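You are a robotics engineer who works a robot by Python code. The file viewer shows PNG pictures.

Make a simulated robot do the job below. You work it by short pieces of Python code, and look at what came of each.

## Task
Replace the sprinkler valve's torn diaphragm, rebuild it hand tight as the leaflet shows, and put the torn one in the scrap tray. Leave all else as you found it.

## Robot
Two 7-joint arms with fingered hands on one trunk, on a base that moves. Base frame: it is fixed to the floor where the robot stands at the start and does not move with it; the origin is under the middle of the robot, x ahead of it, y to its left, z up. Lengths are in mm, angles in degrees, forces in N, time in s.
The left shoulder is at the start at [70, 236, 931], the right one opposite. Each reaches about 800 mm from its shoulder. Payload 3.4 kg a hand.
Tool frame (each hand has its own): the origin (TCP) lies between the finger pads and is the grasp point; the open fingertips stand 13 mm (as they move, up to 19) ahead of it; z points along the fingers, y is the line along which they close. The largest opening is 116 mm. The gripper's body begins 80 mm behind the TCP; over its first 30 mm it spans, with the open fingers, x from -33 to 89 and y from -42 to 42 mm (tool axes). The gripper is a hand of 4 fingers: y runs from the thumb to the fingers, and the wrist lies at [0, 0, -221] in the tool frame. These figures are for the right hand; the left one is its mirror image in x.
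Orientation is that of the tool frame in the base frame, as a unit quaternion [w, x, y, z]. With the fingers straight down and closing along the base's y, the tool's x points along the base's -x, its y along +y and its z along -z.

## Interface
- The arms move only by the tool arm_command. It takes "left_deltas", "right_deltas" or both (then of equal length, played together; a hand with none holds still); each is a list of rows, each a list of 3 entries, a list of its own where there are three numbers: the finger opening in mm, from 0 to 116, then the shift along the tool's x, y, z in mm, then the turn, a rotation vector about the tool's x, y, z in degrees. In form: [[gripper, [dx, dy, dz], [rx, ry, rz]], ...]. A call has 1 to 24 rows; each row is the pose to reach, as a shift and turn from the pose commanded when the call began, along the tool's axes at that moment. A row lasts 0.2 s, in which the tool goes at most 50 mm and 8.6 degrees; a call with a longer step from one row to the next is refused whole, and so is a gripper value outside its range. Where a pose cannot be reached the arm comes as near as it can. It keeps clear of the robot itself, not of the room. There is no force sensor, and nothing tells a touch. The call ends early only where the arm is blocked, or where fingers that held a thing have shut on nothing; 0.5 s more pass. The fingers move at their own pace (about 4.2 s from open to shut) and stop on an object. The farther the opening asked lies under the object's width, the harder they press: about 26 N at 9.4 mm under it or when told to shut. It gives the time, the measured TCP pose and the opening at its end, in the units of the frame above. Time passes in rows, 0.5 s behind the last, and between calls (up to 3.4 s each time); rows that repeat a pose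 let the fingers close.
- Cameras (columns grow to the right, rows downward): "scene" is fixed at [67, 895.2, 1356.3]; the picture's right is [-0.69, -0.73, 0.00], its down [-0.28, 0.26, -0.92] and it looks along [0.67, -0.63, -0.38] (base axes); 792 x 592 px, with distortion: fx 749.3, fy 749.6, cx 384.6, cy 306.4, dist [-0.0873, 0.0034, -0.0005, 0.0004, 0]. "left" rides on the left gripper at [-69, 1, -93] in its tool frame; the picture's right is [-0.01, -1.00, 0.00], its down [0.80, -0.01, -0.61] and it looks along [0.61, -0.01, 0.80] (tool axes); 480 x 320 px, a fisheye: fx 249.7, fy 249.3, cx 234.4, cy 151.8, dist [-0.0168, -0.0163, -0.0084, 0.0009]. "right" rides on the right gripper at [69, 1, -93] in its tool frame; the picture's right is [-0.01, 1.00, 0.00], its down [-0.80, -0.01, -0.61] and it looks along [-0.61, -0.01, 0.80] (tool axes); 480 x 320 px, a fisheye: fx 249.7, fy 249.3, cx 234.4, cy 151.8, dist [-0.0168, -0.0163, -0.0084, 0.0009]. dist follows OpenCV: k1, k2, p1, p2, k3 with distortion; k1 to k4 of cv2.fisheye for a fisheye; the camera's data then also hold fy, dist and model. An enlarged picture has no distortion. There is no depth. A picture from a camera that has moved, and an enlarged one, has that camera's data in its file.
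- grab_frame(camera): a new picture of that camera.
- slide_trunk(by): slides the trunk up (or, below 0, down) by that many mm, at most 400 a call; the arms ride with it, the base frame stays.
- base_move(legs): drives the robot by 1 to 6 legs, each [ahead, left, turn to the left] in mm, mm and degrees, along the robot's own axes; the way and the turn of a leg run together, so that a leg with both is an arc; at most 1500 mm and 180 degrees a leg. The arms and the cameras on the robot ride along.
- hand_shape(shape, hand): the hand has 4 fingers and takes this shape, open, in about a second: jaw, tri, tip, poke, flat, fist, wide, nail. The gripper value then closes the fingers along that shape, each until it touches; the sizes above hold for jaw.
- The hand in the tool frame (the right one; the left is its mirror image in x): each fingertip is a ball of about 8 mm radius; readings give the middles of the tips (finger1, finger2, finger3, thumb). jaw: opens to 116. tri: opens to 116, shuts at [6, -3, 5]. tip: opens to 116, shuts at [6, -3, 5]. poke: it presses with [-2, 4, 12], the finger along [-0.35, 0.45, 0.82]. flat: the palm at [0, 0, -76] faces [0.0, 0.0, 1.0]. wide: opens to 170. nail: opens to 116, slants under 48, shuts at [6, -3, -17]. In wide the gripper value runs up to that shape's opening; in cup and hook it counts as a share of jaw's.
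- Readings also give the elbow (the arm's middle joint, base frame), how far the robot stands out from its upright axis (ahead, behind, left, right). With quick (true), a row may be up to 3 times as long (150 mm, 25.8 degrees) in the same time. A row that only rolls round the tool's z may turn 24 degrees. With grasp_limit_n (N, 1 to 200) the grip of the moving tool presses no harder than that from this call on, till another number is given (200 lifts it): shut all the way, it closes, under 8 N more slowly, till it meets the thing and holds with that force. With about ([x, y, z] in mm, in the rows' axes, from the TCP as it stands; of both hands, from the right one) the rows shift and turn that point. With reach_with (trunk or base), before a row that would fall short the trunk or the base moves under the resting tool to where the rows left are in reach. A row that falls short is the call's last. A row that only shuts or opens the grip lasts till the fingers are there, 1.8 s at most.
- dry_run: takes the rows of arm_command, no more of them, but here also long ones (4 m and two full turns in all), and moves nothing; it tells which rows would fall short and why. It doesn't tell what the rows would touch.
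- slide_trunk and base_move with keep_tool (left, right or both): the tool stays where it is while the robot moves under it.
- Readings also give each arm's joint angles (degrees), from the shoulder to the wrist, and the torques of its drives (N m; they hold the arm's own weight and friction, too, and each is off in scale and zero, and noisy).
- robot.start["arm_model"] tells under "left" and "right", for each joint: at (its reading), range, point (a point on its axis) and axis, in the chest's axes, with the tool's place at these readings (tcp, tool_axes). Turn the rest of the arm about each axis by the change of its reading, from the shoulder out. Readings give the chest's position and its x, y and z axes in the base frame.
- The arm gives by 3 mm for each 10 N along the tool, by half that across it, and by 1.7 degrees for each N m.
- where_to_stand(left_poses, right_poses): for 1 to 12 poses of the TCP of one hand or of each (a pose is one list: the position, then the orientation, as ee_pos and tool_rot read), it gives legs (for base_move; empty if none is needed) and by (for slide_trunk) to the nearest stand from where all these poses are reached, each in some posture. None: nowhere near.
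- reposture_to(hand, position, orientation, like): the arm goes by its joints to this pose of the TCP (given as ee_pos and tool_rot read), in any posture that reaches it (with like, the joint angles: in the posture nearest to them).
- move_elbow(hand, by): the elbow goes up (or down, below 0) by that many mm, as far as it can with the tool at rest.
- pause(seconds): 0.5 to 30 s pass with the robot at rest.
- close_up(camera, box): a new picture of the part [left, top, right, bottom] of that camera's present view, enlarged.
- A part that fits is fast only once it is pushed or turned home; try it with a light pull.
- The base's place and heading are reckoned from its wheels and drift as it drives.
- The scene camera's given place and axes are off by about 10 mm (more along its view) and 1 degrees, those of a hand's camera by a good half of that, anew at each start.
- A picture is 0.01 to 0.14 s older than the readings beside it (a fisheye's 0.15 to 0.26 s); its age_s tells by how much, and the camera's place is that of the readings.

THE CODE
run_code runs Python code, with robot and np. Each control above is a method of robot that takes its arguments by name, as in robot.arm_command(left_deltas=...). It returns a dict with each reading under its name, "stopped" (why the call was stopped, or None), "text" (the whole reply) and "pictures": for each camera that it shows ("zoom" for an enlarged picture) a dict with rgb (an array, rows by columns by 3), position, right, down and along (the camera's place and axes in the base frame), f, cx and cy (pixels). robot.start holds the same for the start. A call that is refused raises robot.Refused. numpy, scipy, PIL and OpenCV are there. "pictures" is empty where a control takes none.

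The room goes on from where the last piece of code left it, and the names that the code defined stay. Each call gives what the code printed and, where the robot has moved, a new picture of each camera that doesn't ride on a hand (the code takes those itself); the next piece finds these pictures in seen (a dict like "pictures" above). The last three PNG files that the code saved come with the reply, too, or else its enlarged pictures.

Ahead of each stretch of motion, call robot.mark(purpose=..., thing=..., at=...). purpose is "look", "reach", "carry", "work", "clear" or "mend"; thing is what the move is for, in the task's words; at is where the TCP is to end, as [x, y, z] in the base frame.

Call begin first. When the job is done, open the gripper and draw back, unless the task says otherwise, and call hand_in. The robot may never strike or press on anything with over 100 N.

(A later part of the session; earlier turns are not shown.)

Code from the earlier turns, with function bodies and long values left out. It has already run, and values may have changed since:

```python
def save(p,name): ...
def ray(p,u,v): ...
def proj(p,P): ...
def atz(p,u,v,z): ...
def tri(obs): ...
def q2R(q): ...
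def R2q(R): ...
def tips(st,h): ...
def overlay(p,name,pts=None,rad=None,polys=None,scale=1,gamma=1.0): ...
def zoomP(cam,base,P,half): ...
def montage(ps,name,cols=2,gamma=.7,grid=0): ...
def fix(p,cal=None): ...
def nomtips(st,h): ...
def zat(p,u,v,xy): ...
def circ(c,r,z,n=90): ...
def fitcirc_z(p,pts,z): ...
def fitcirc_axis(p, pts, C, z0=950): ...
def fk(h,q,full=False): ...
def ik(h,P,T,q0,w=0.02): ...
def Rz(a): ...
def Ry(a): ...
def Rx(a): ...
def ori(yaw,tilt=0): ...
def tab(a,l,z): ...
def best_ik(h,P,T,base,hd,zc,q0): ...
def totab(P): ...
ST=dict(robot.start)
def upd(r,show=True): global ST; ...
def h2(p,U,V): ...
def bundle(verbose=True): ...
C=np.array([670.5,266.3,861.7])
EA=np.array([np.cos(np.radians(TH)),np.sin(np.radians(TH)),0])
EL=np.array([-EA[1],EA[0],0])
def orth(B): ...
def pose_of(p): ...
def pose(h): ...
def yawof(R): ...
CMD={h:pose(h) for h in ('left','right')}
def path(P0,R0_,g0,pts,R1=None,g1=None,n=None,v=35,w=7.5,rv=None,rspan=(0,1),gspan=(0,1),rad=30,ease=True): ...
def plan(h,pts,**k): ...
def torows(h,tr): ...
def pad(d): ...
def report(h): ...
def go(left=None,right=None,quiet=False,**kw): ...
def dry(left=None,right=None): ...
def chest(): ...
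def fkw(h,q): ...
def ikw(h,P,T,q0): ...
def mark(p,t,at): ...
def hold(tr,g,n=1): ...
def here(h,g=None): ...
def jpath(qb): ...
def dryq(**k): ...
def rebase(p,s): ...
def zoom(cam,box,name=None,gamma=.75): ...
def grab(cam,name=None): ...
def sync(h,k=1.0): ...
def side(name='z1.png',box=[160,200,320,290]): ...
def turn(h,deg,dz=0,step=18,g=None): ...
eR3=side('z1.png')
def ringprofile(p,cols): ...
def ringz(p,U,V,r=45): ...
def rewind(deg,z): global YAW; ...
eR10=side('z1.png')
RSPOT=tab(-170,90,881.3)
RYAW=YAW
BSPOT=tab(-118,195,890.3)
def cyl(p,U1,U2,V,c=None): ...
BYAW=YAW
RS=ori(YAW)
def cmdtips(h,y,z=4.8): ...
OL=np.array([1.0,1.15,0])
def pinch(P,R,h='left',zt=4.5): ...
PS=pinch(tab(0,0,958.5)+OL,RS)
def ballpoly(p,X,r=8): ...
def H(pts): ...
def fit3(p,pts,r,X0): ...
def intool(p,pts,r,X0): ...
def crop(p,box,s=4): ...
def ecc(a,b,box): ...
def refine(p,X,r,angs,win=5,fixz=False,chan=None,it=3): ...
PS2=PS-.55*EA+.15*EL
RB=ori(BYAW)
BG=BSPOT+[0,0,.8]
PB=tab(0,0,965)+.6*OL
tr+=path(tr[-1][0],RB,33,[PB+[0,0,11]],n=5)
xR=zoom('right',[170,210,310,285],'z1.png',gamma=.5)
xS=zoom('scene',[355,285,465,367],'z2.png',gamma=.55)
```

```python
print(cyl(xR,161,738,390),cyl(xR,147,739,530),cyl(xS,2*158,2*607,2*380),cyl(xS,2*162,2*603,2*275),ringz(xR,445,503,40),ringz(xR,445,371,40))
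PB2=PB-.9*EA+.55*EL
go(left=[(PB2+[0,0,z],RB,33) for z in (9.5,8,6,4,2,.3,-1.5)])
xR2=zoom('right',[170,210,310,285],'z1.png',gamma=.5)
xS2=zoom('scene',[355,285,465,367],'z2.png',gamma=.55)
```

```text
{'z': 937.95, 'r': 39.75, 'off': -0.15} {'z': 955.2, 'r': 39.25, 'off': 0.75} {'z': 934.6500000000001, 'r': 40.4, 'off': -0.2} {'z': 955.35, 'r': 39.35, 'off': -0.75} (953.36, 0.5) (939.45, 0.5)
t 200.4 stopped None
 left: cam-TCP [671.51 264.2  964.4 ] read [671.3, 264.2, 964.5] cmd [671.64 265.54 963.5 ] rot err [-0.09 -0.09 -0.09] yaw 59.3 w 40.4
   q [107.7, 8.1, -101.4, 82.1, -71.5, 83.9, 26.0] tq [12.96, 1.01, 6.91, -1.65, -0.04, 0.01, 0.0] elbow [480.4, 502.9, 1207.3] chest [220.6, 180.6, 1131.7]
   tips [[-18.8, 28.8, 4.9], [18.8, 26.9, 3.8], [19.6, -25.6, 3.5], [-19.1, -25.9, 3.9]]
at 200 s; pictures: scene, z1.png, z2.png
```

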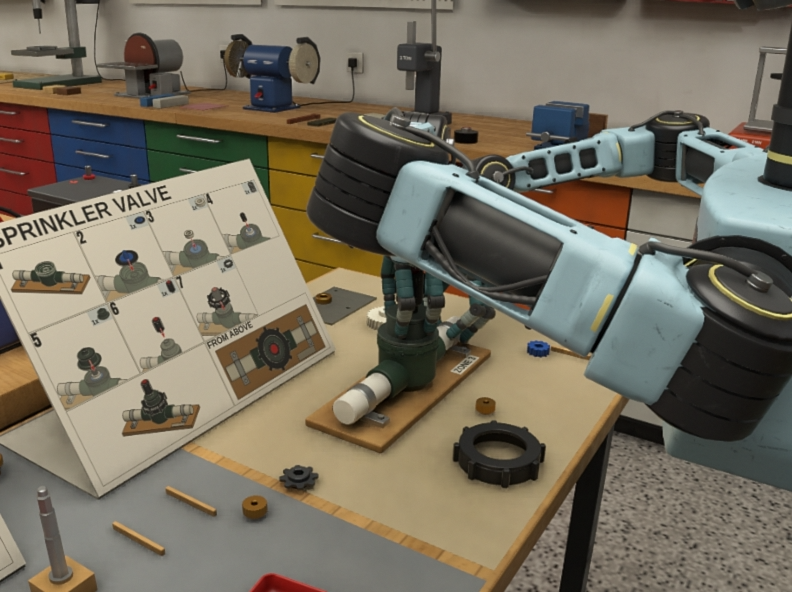

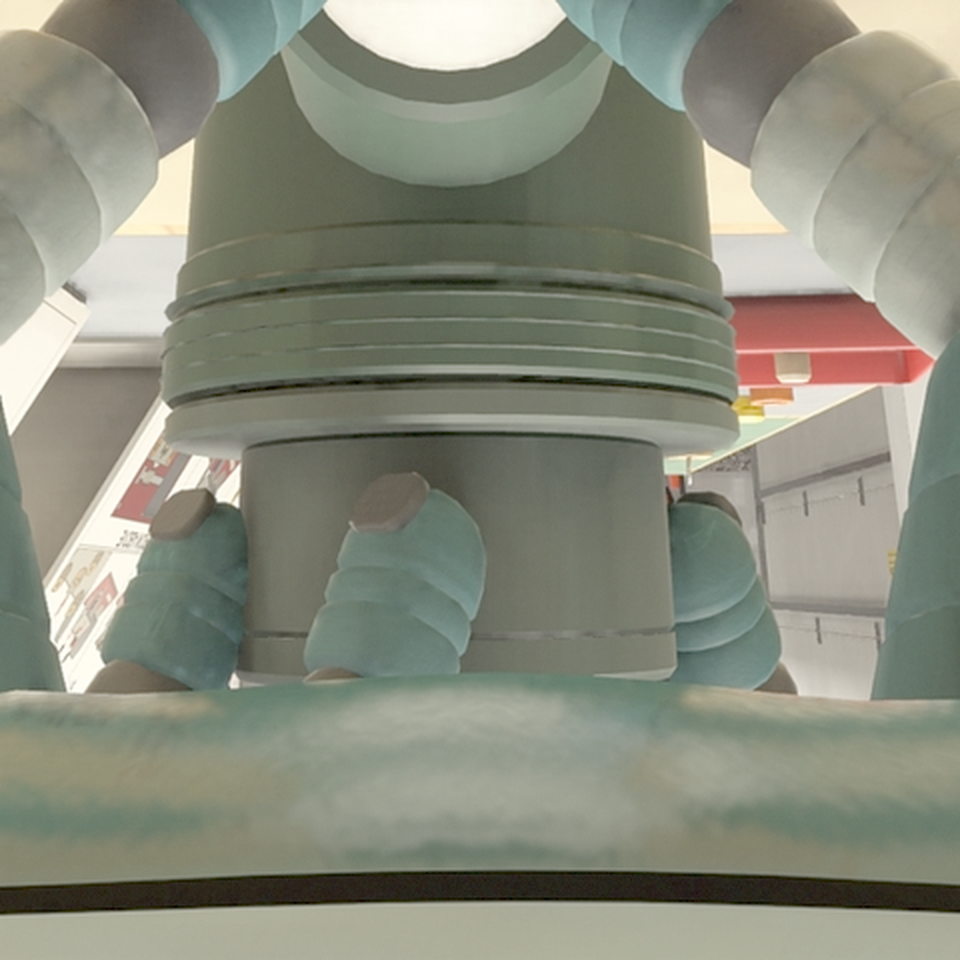

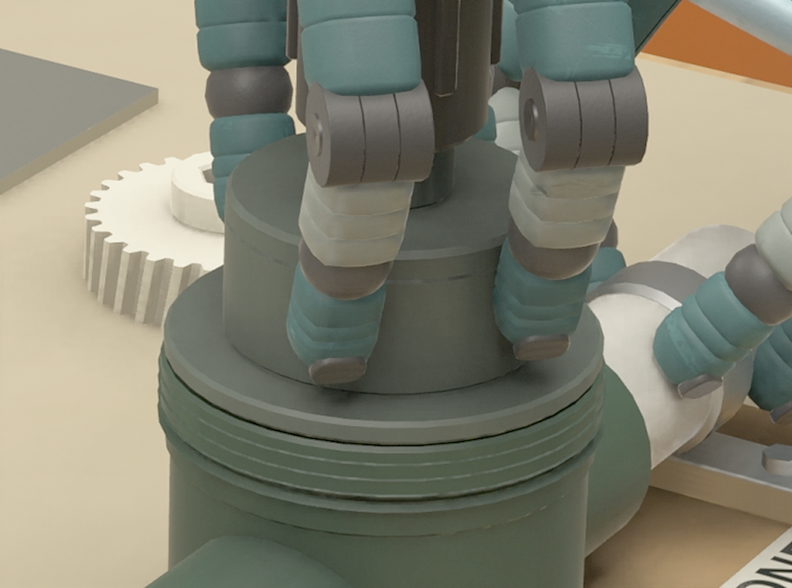

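```python
go(left=[(PB2+[0,0,z],RB,33) for z in (-3,-4)])
mark('clear','valve bonnet',tab(0,0,1065))
go(left=here('left',62),quiet=True)
xR3=zoom('right',[170,210,310,285],'z1.png',gamma=.5)
YAW=RYAW-7+90;RG=ori(YAW)
mark('reach','valve ring',RSPOT)
tr=plan('left',[tab(0,0,1078),tab(-115,61,1068),RSPOT+[0,0,70],RSPOT+[0,0,22]],R1=RG,rspan=(.1,.88),n=18,rad=25)
go(left=[(P,R,62 if i<4 else 98) for i,(P,R,g) in enumerate(tr)])
yL=grab('left','l.png');yL2=zoom('left',[130,20,340,230]);overlay(fix(yL2),'z2.png',polys=[circ(RSPOT,44.9,883.4)],scale=2,gamma=.55)
```

```text
t 201.5 stopped None
 left: cam-TCP [671.61 264.26 963.6 ] read [671.5, 264.6, 963.8] cmd [671.64 265.54 961.  ] rot err [-0.05  0.06 -0.15] yaw 59.3 w 40.4
   q [107.6, 8.0, -101.5, 81.9, -71.6, 83.9, 25.9] tq [11.85, 0.48, 6.27, -1.38, 0.09, -0.01, 0.01] elbow [480.4, 502.9, 1207.3] chest [220.5, 180.7, 1131.7]
   tips [[-18.7, 27.7, 3.6], [18.7, 25.2, 4.3], [19.6, -25.6, 3.5], [-18.8, -28.1, 4.4]]
t 202.6 stopped None
t 206.7 stopped None
 left: cam-TCP [485.45 307.09 903.83] read [485.5, 307.1, 904.0] cmd [485.   309.43 903.  ] rot err [-0.05 -0.08  0.08] yaw -224.5 w 97.4
   q [122.2, 25.8, -116.6, 133.4, -75.3, 62.9, 128.3] tq [8.2, -0.01, 4.95, -1.0, -0.1, -0.02, 0.05] elbow [417.6, 576.4, 1258.4] chest [220.8, 180.2, 1130.2]
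   tips [[-18.9, 57.8, 5.0], [19.1, 57.4, 5.3], [18.4, -56.9, 5.3], [-19.3, -56.6, 3.7]]
at 207 s; pictures: scene, z1.png, l.png, z2.png
```

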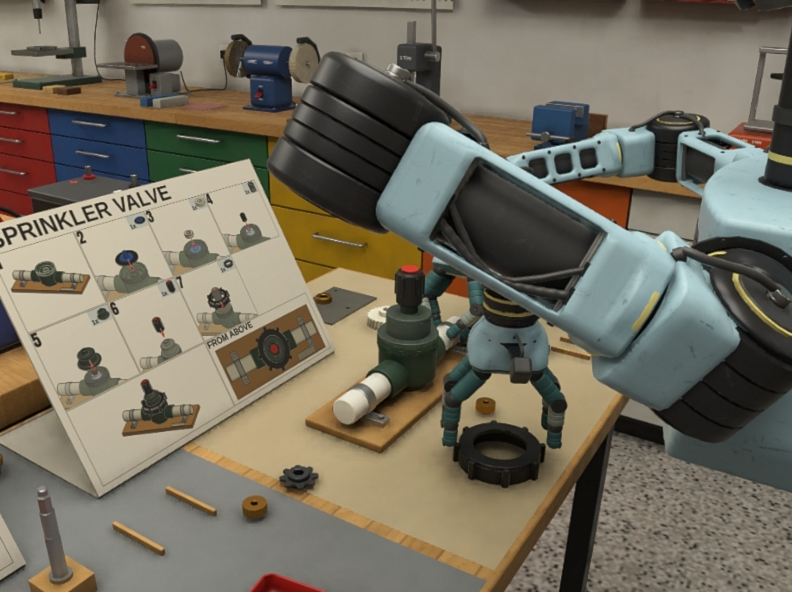

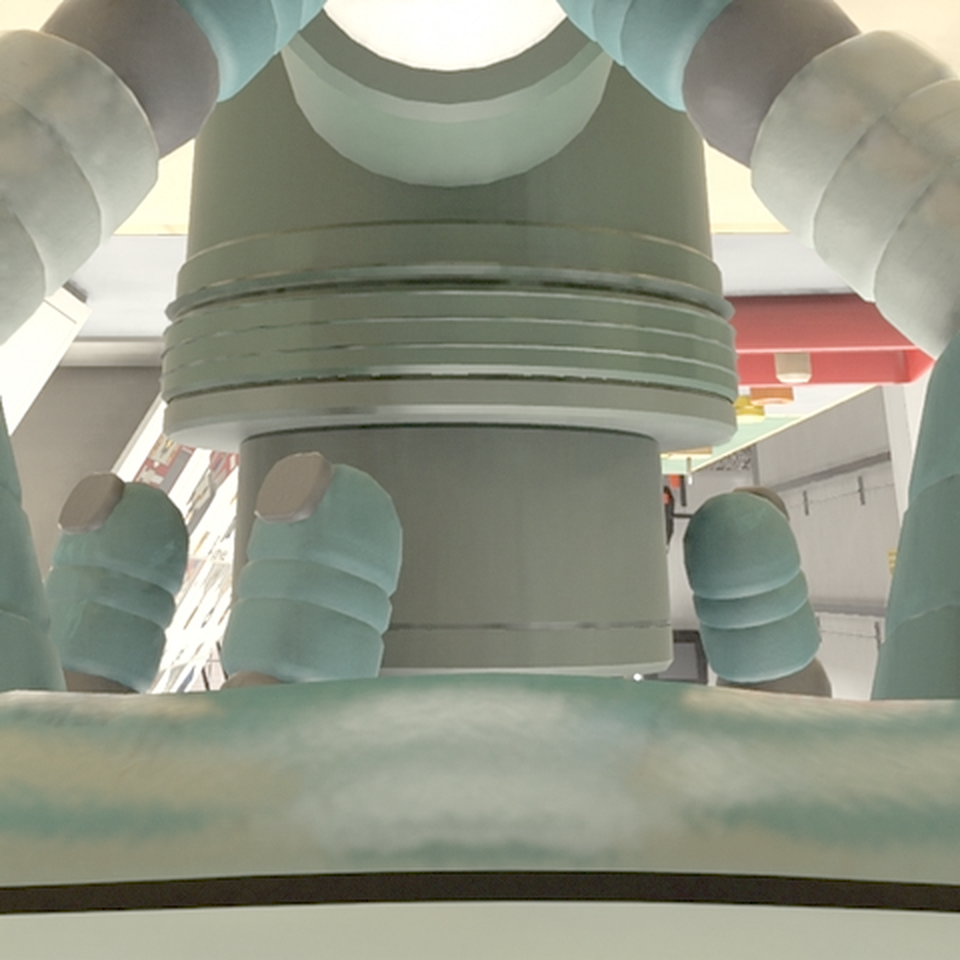

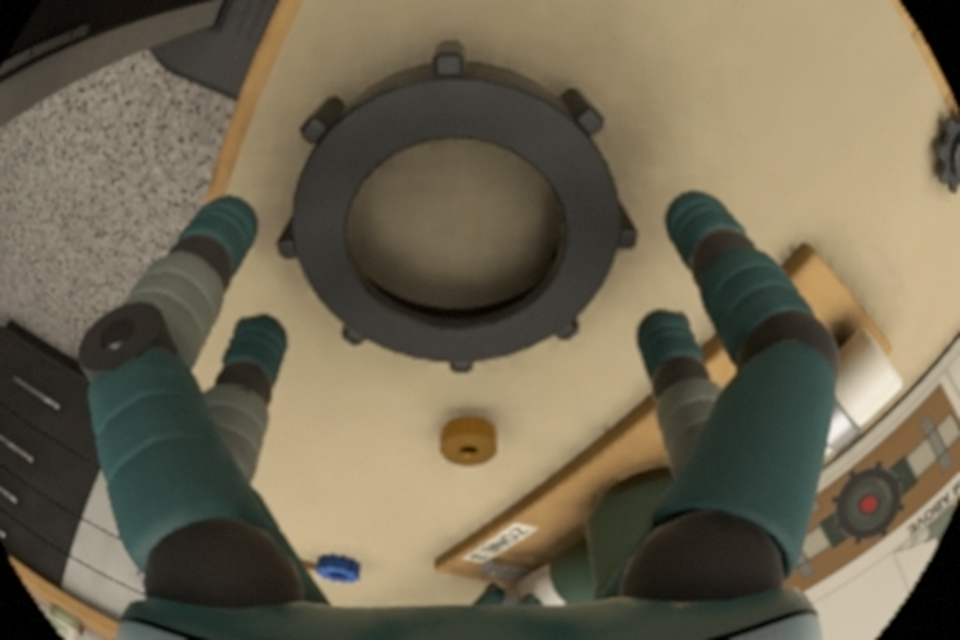

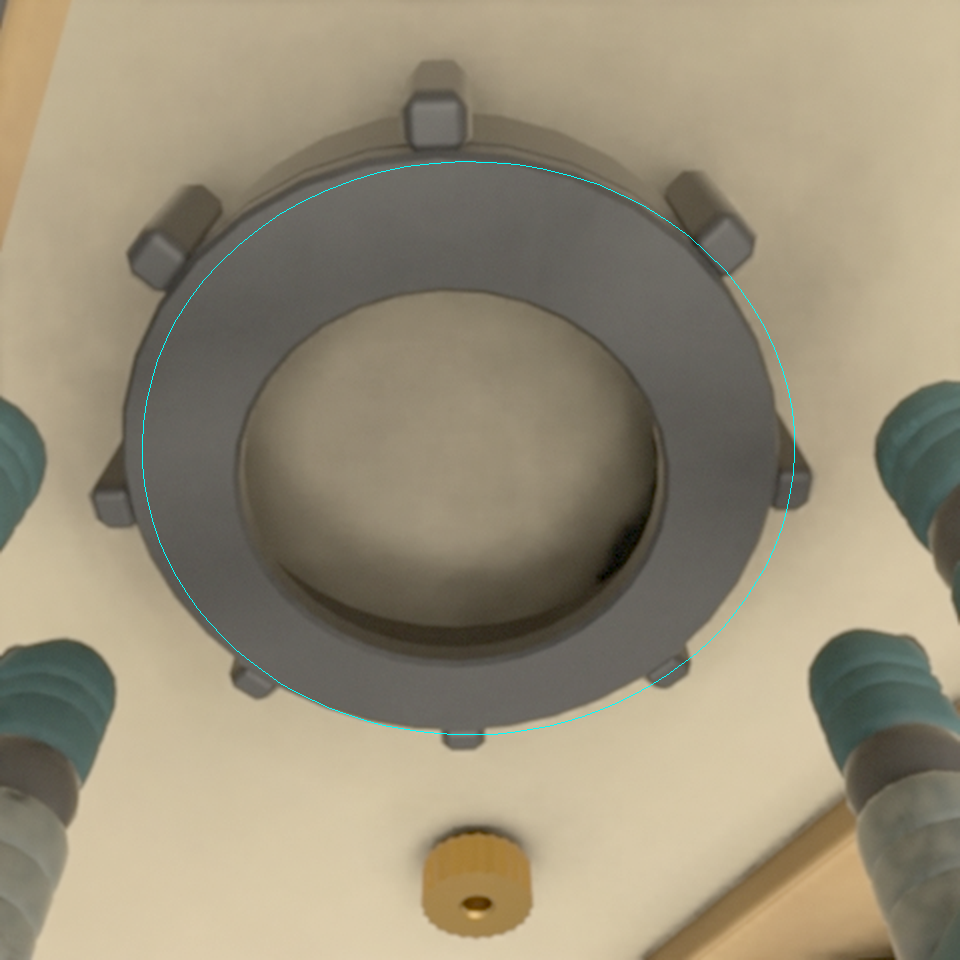

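```python
PR=RSPOT+.7*RG[:,1]-.8*RG[:,0]
go(left=hold([(P,R,94) for P,R,g in plan('left',[PR],n=4)],70),quiet=True)
YAW=188.4;PC=tab(0,0,0)+[-.2,.7,0]
mark('carry','valve ring',PC+[0,0,957])
tr=plan('left',[PR+[0,0,70],tab(-120,64,1078),PC+[0,0,1088],PC+[0,0,1020]],R1=ori(YAW),rspan=(.15,.8),n=16,rad=30)
tr+=path(tr[-1][0],tr[-1][1],70,[PC+[0,0,978]],n=5)
print(dryq(left=tr))
go(left=tr)
yR=side('z1.png');yS=zoom('scene',[350,280,470,370],'z2.png',gamma=.55);yL3=zoom('left',[120,20,345,245],'z3.png',gamma=.5)
```

```text
t 209.1 stopped None
every row is in reach
t 214.1 stopped None
 left: cam-TCP [671.75 262.48 978.01] read [671.7, 262.5, 978.0] cmd [671.84 265.24 978.  ] rot err [ 0.01  0.06 -0.11] yaw -171.7 w 77.9
   q [121.1, 3.7, -115.7, 80.8, -54.4, 75.3, 149.0] tq [11.46, 2.0, 5.47, -3.09, -0.04, -0.02, 0.04] elbow [459.8, 478.7, 1263.3] chest [221.3, 180.0, 1130.2]
   tips [[-19.8, 47.2, 4.5], [18.4, 47.9, 4.9], [19.3, -47.1, 5.2], [-19.0, -45.9, 5.4]]
at 214 s; pictures: scene, z1.png, z2.png, z3.png
```

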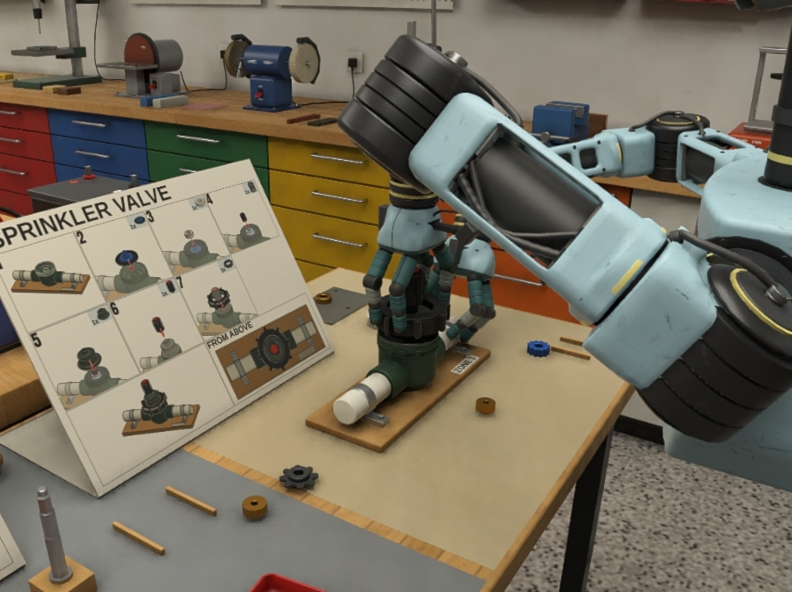

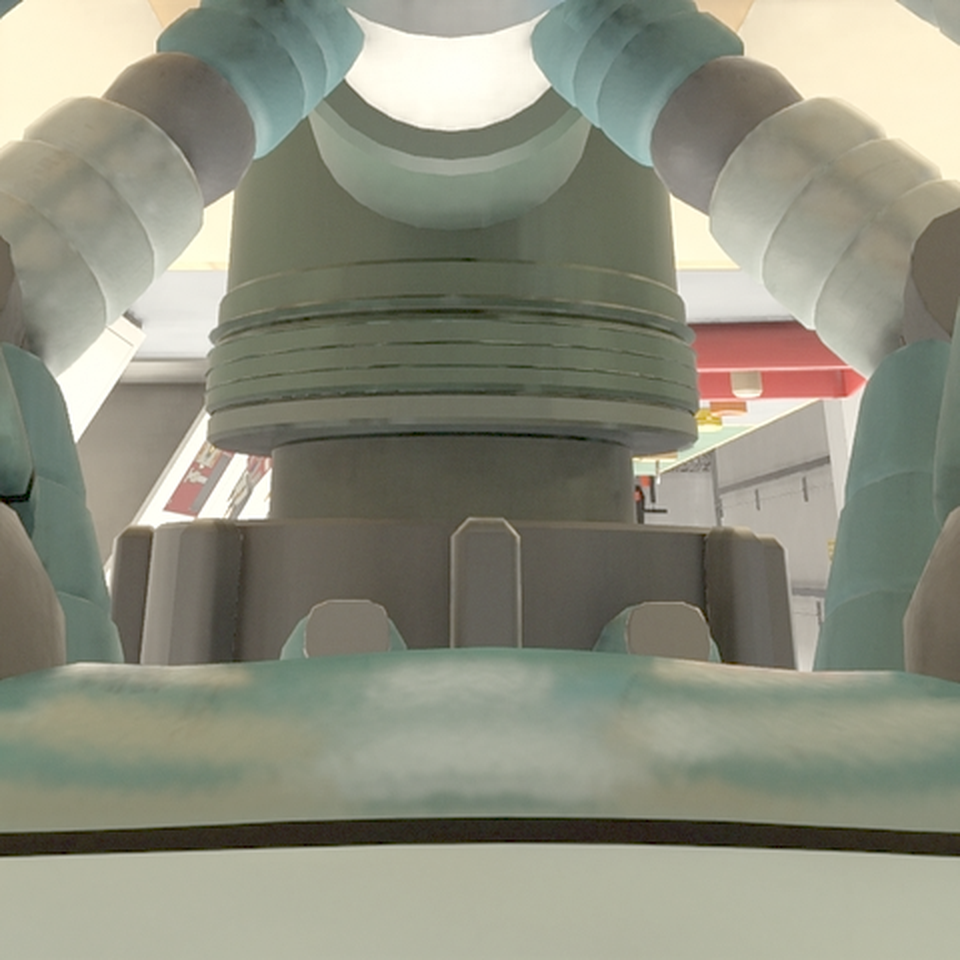

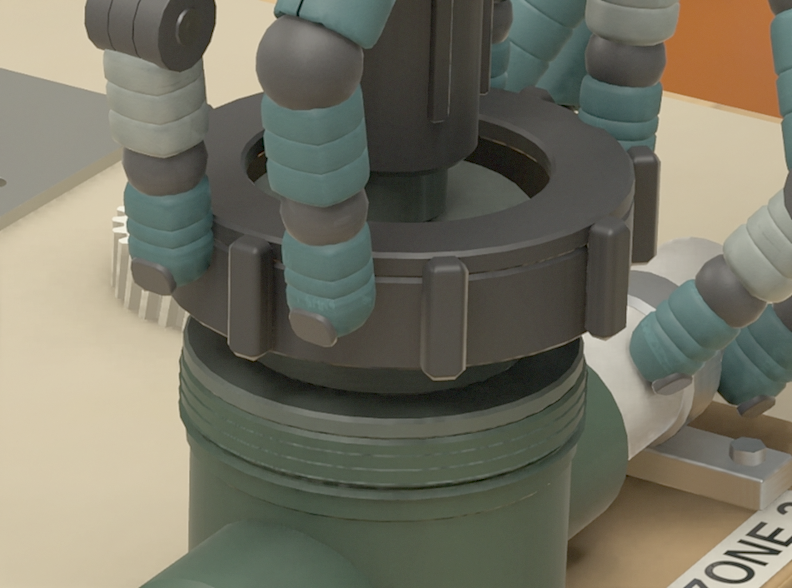

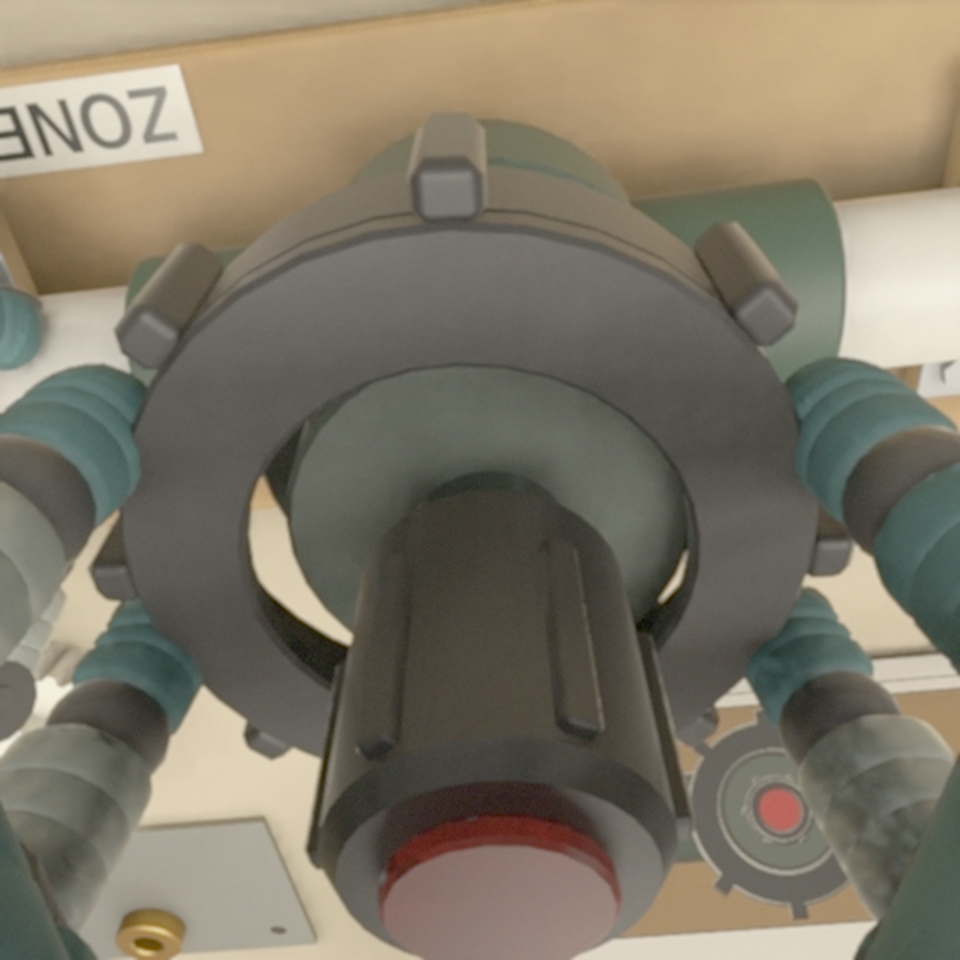

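```python
print(ringz(yR,400,521),fitcirc_axis(yS,[(244,168),(556,175),(480,218),(420,225),(520,128)],C,979))
PC=PC+[-.6,2.5,0];RT_=CMD['left'][1]
go(left=[(PC+[0,0,z],RT_,70) for z in (977,974,970,966,963,960,958,956.3)])
yR2=side('z1.png');yS2=zoom('scene',[350,280,470,370],'z2.png',gamma=.55)
```

```text
(955.76, 8.2) (array([980.4 ,  30.51,   1.65]), 0.14)
t 216.0 stopped None
 left: cam-TCP [670.99 266.05 958.4 ] read [671.0, 266.1, 958.4] cmd [671.24 267.74 956.3 ] rot err [-0.01  0.12 -0.08] yaw -171.7 w 77.9
   q [119.6, 3.9, -117.0, 82.2, -55.8, 72.9, 149.6] tq [11.62, 1.79, 5.44, -2.81, -0.07, -0.04, 0.01] elbow [465.3, 480.9, 1254.7] chest [221.3, 180.0, 1130.2]
   tips [[-19.1, 47.6, 5.0], [18.4, 47.9, 4.9], [19.3, -47.1, 5.2], [-19.0, -45.9, 5.4]]
at 216 s; pictures: scene, z1.png, z2.png
```

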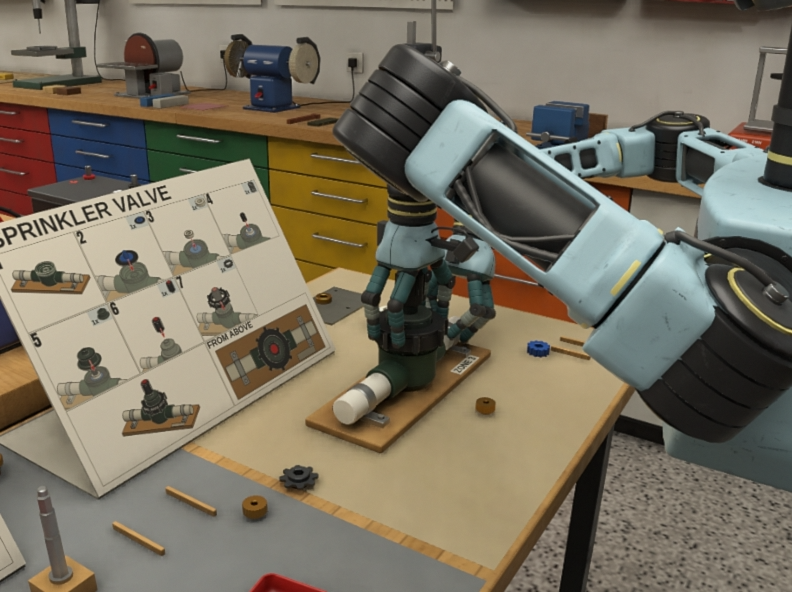

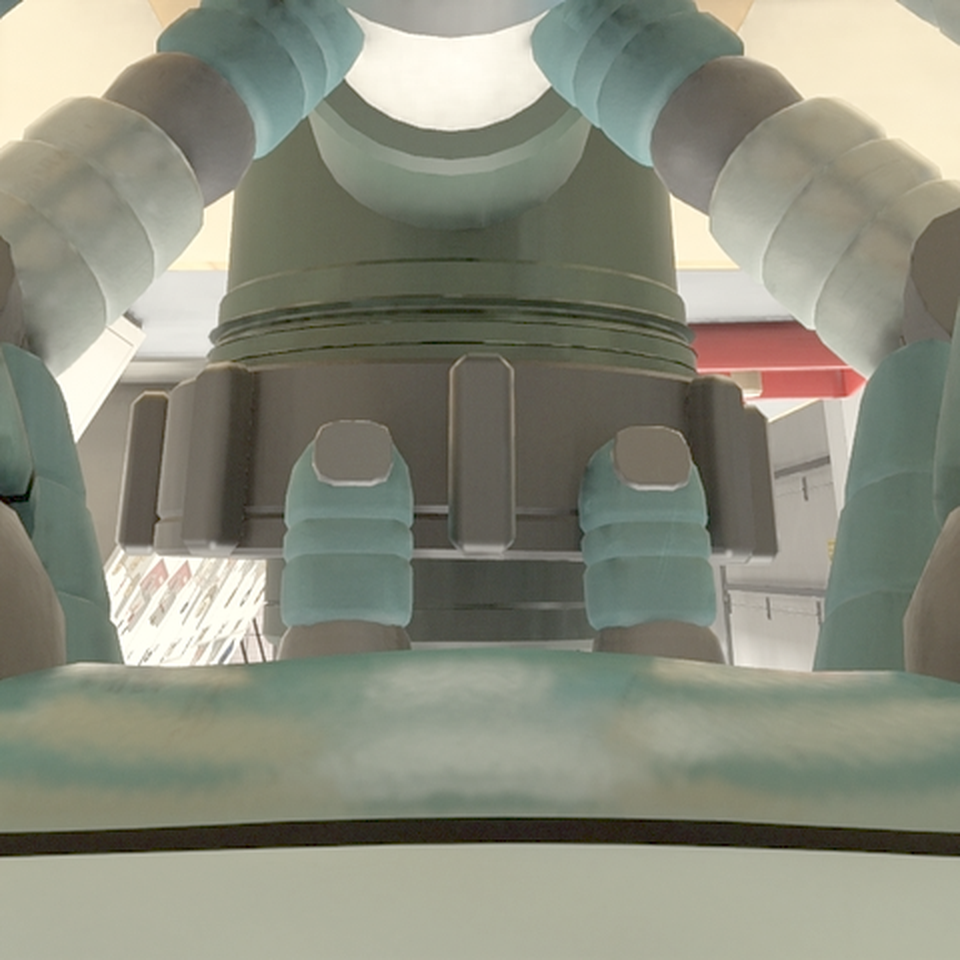

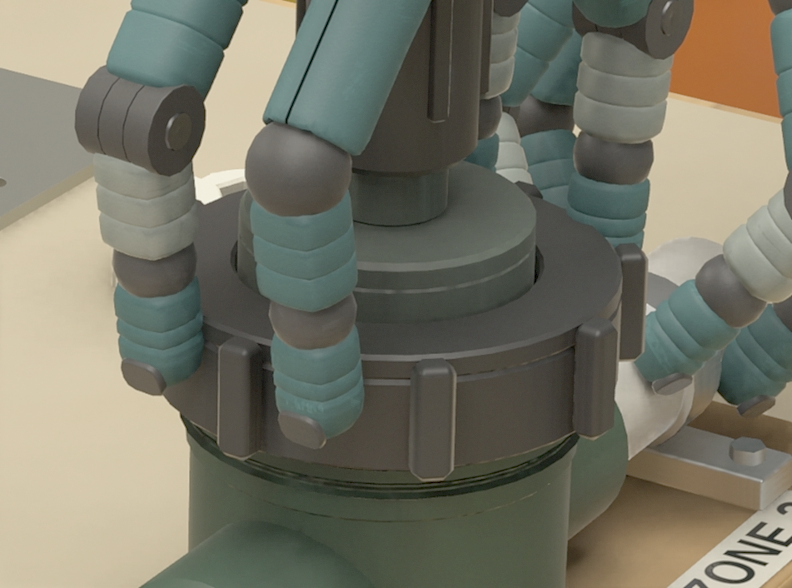

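```python
PC=PC-.5*EA
mark('work','valve ring',PC+[0,0,951])
go(left=[(PC+[0,0,z],RT_,70) for z in (954.7,953.3)])
a1=side(None)
go(left=turn('left',-305,-2.55,step=17));YAW-=305;BACK=305
a2=side(None)
montage([crop(p,(40,100,420,330),2) for p in (eR3,eR10,a1,a2)],'z1.png',gamma=.5)
grab('left','l.png');report('right')
```

```text
t 217.0 stopped None
 left: cam-TCP [671.3  266.   957.48] read [671.2, 266.0, 957.7] cmd [670.76 267.61 953.3 ] rot err [-0.15 -0.03 -0.08] yaw -171.7 w 78.2
   q [119.5, 4.0, -117.1, 82.4, -56.1, 72.4, 149.7] tq [9.62, 0.83, 4.54, -1.69, 0.35, 0.06, -0.01] elbow [465.3, 480.9, 1254.7] chest [221.0, 180.1, 1130.2]
   tips [[-19.1, 47.6, 5.0], [18.4, 47.9, 4.9], [19.3, -47.1, 5.2], [-19.0, -45.9, 5.4]]
t 221.5 stopped None
 left: cam-TCP [672.34 264.98 954.76] read [672.4, 265.0, 954.9] cmd [670.76 267.61 950.75] rot err [-0.23 -0.2   0.23] yaw -116.4 w 78.3
   q [100.2, 9.3, -94.0, 82.5, -79.9, 88.7, -148.0] tq [9.78, -0.06, 4.17, 0.23, 0.48, 0.63, -0.07] elbow [486.3, 510.0, 1177.5] chest [220.2, 179.3, 1131.1]
   tips [[-18.5, 47.2, 5.2], [18.7, 47.6, 5.0], [19.3, -47.1, 5.2], [-19.0, -45.9, 5.4]]
 right: cam-TCP [698.42 158.25 902.83] read [698.2, 158.0, 902.9] cmd [698.4 159.  902.8] rot err [ 1.03  0.13 -0.17] yaw -255.8 w 29.8
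   q [97.0, 56.9, -103.0, 107.7, -70.5, 62.5, 44.8] tq [7.11, 1.71, 5.19, -2.23, -0.86, 0.44, -0.09] elbow [564.9, -195.8, 1145.4] chest [220.2, 179.3, 1131.1]
   tips [[18.3, 20.5, 3.2], [-19.3, 16.2, 1.7], [-18.9, -18.3, 2.6], [19.4, -22.8, 4.1]]
at 221 s; pictures: scene, z1.png, l.png
```

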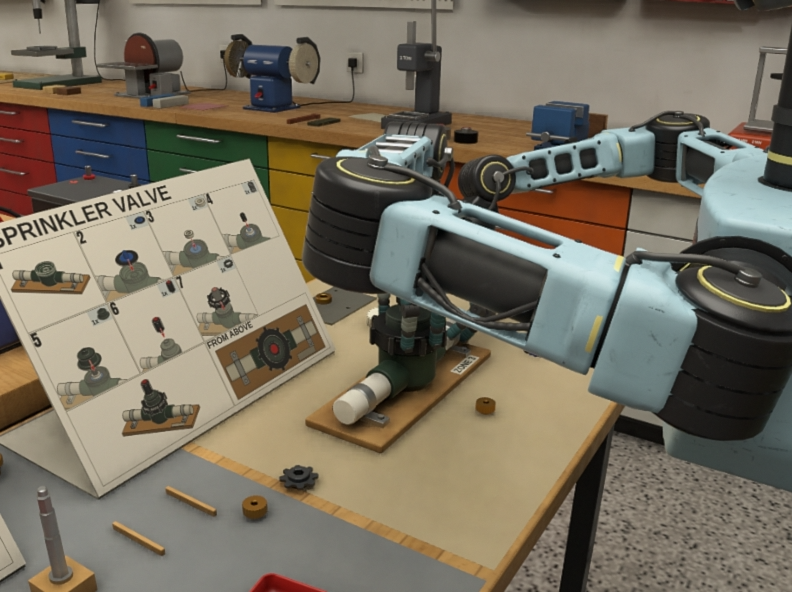

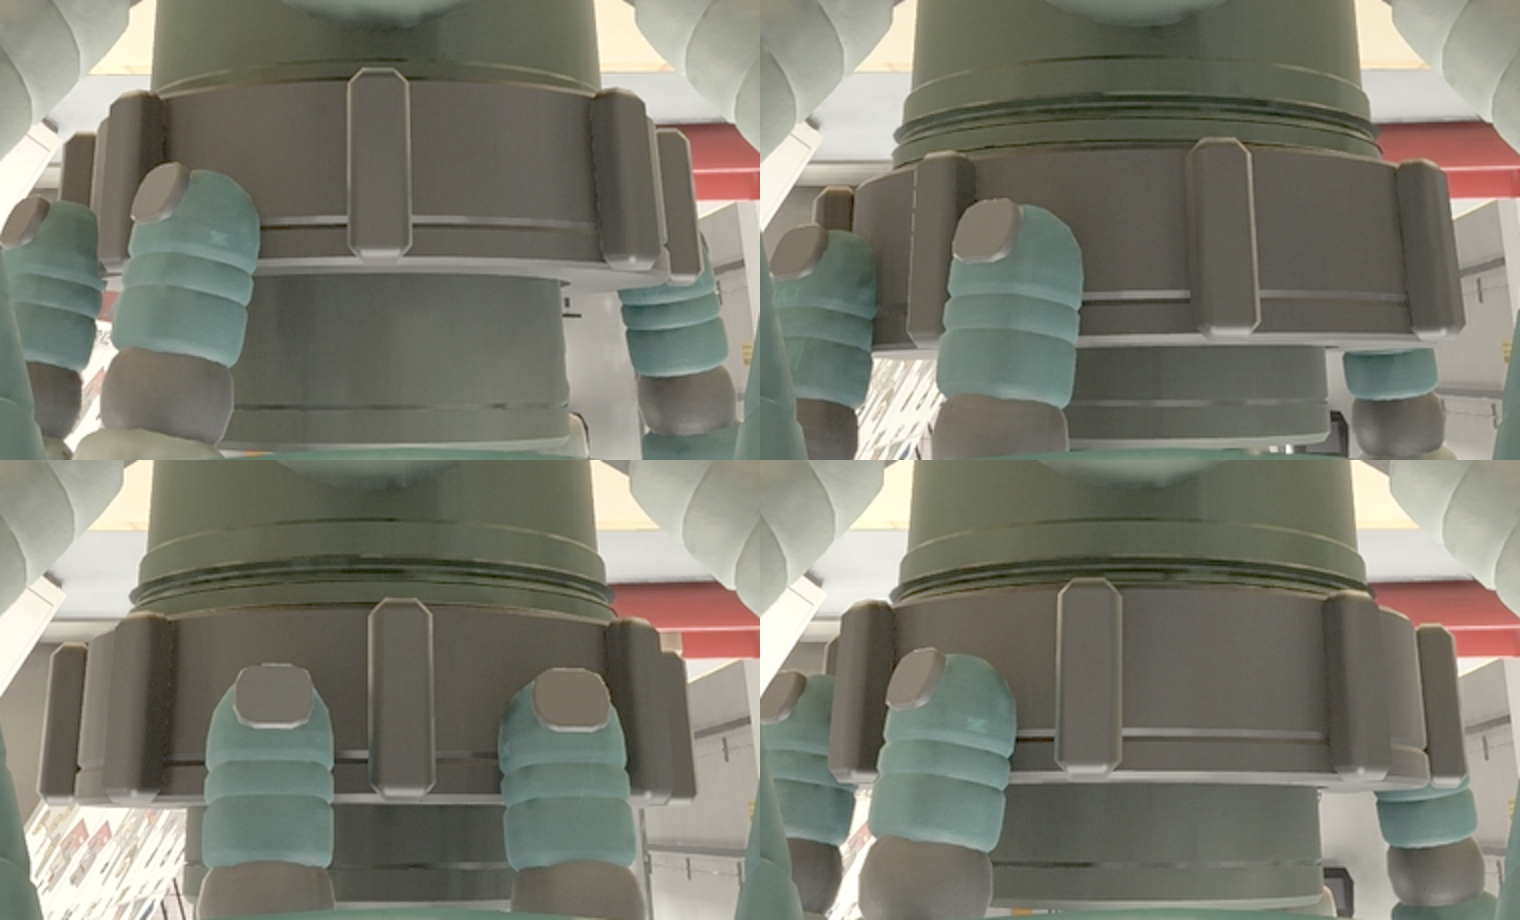

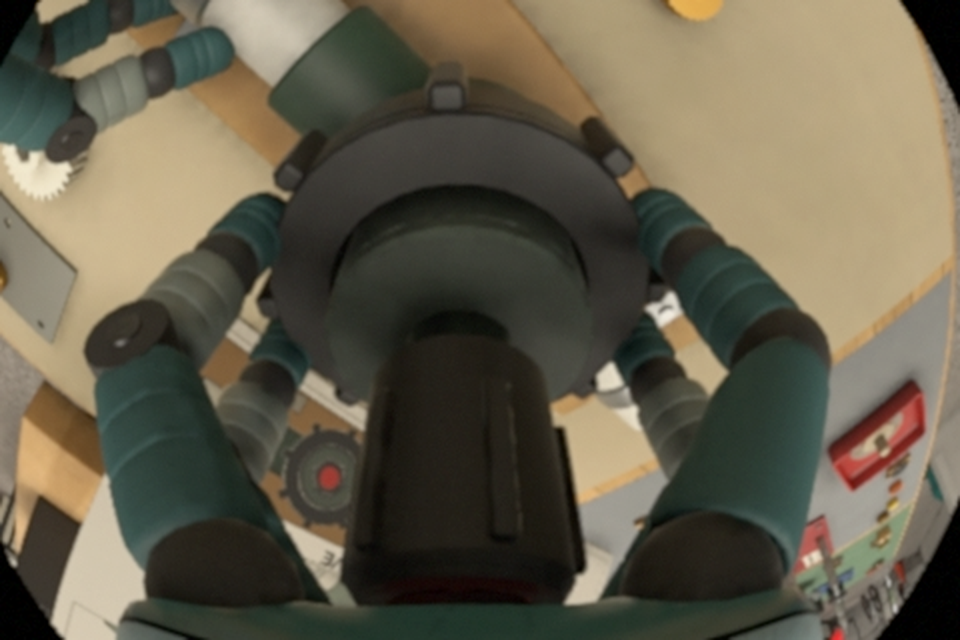

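```python
PC=PC+[.5,-.4,0]
def rewind(deg,z,g=72):
    global YAW
    tr=here('left',104)
    P,R=CMD['left'];n=int(np.ceil(abs(deg)/22))+1
    tr+=path(P,R,104,[PC+[0,0,z]],rv=-R[:,2]*deg,n=n)
    go(left=hold(tr,g),quiet=True);YAW+=deg
ims=[]
for z,back in ((952.2,312),(951.8,315)):
    mark('reach','valve ring',PC+[0,0,z])
    rewind(back,z)
    mark('work','valve ring',PC+[0,0,z-2.6])
    go(left=turn('left',-315,-2.6,step=19));YAW-=315;BACK+=315
    ims.append(side(None))
montage([crop(p,(40,100,420,330),2) for p in [eR3,a2]+ims],'z1.png',gamma=.5)
grab('left','l.png');print(BACK,YAW)
```

```text
t 228.4 stopped None
t 232.7 stopped None
 left: cam-TCP [671.64 265.68 950.9 ] read [671.6, 265.8, 951.0] cmd [671.26 267.21 949.6 ] rot err [-0.25  0.01  0.04] yaw -119.6 w 79.5
   q [99.9, 9.4, -94.2, 82.5, -80.0, 88.4, -151.4] tq [11.71, 1.22, 5.53, -0.8, -0.1, 0.76, -0.06] elbow [483.5, 511.5, 1176.4] chest [220.3, 179.0, 1131.2]
   tips [[-18.5, 47.2, 5.2], [19.9, 47.2, 4.7], [19.1, -47.4, 4.9], [-19.0, -45.9, 5.4]]
t 238.7 stopped None
t 243.0 stopped None
 left: cam-TCP [671.01 266.23 948.76] read [671.0, 266.2, 948.7] cmd [671.26 267.21 949.2 ] rot err [-0.13  0.16 -0.38] yaw -120.0 w 76.3
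   q [99.5, 9.4, -94.0, 82.6, -80.3, 88.7, -151.7] tq [12.3, 1.89, 6.01, -1.26, -0.43, 0.54, -0.07] elbow [484.2, 509.2, 1175.2] chest [220.0, 179.1, 1131.4]
   tips [[-19.3, 48.5, 4.6], [19.3, 48.1, 4.9], [18.6, -45.6, 5.9], [-19.4, -44.6, 3.1]]
935 -119.6
at 243 s; pictures: scene, z1.png, l.png
```

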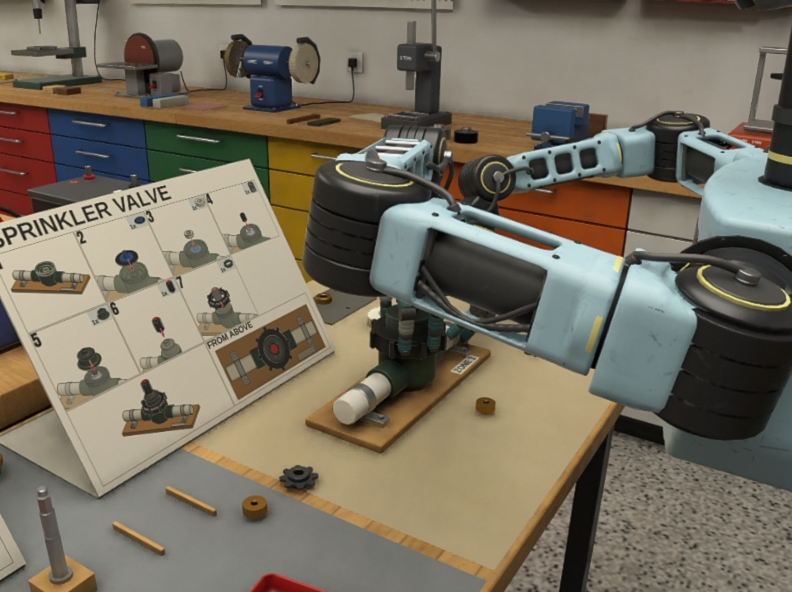

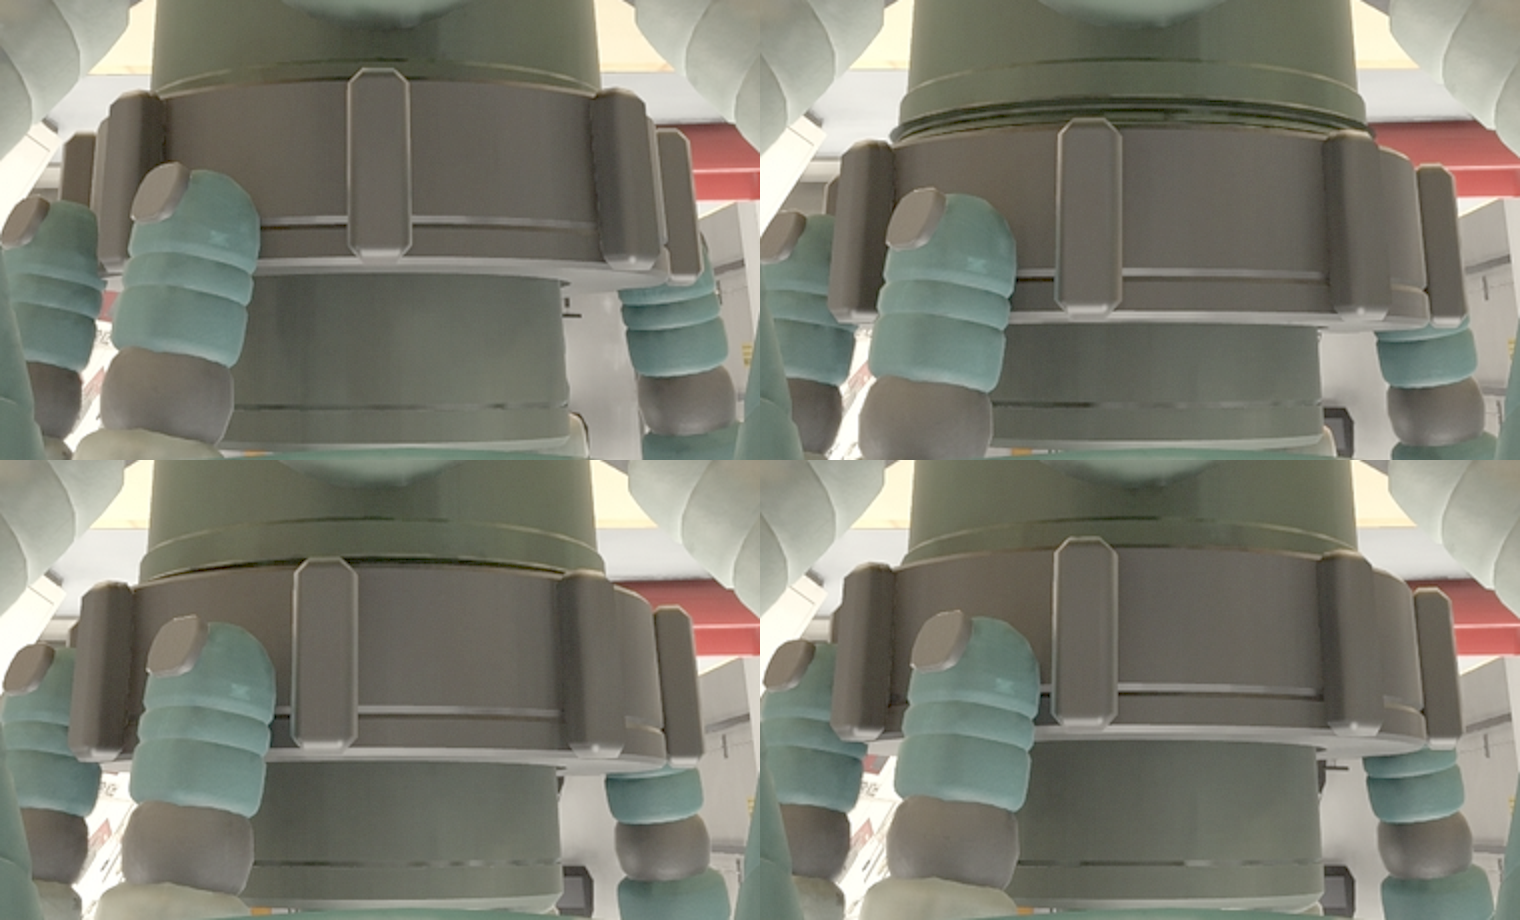

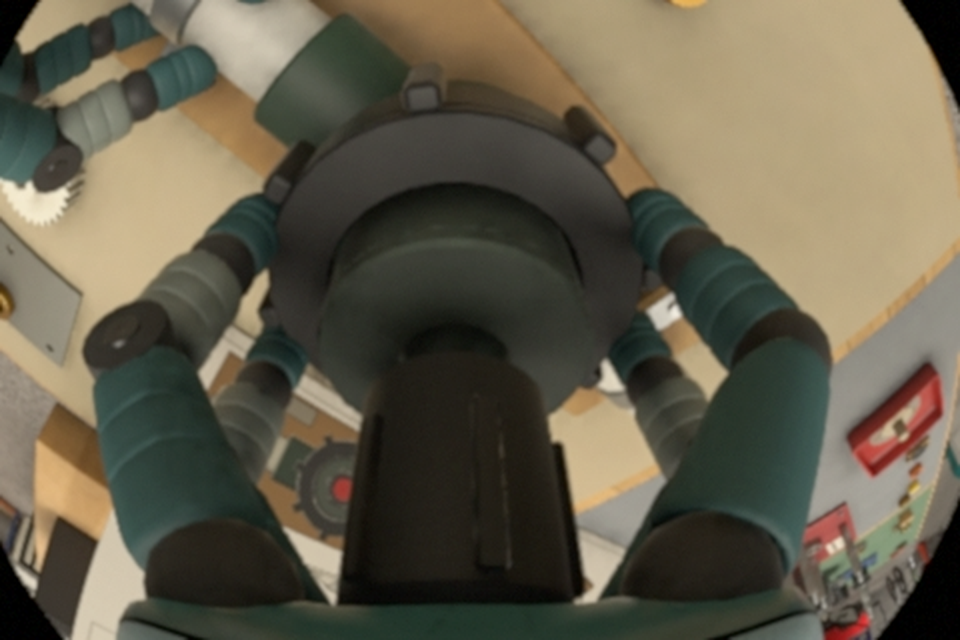

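```python
mark('reach','valve ring',PC+[0,0,950.3])
rewind(226,950.3,g=68)
mark('work','valve ring',PC+[0,0,949])
go(left=turn('left',-115,-.95,step=17));YAW-=115;BACK+=115
ims=[side(None)]
def ribangle(p):
    g=np.asarray(p['rgb']).astype(float).mean(2);return g
for k in range(4):
    if ST['left_joint torques'][6]<-.3: break
    go(left=turn('left',-10,-.08,step=5),quiet=True);YAW-=10;BACK+=10
    print(BACK,'yaw',round(yawof(q2R(ST['left_tool_rot'])),1),YAW,'tq7',ST['left_joint torques'][6])
ims.append(side(None));report('left')
montage([crop(p,(40,100,420,330),2) for p in [eR3]+ims],'z1.png',gamma=.5)
grab('left','l.png')
```

```text
t 248.2 stopped None
t 250.5 stopped None
 left: cam-TCP [673.58 266.54 950.09] read [673.7, 266.6, 950.4] cmd [671.26 267.21 949.35] rot err [-0.24 -0.2   0.11] yaw -8.5 w 75.9
   q [104.1, 9.1, -99.2, 82.9, -75.6, 84.6, -40.9] tq [10.95, 1.09, 5.81, 1.24, 1.44, 1.75, -0.08] elbow [484.0, 508.1, 1193.4] chest [222.3, 179.9, 1130.4]
   tips [[-19.2, 46.4, 5.5], [19.2, 46.0, 4.9], [18.8, -48.0, 4.8], [-19.7, -46.2, 4.2]]
t 251.5 stopped None
1060 yaw -18.3 -18.599999999999994 tq7 -0.14
t 252.6 stopped None
1070 yaw -27.9 -28.599999999999994 tq7 -0.25
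t 253.6 stopped None
1080 yaw -37.9 -38.599999999999994 tq7 -0.39
 left: cam-TCP [673.45 264.68 949.09] read [673.4, 264.8, 949.1] cmd [671.26 267.21 949.11] rot err [-0.06  0.05  0.65] yaw -38.0 w 75.9
   q [102.3, 9.0, -97.2, 82.3, -77.4, 86.3, -70.2] tq [10.67, 1.15, 4.67, 1.02, 0.77, 1.85, -0.39] elbow [483.0, 508.1, 1184.6] chest [222.6, 179.8, 1130.2]
   tips [[-19.2, 46.4, 5.5], [19.1, 47.4, 5.0], [18.6, -46.3, 5.1], [-19.0, -46.2, 4.2]]
at 254 s; pictures: scene, z1.png, l.png
```

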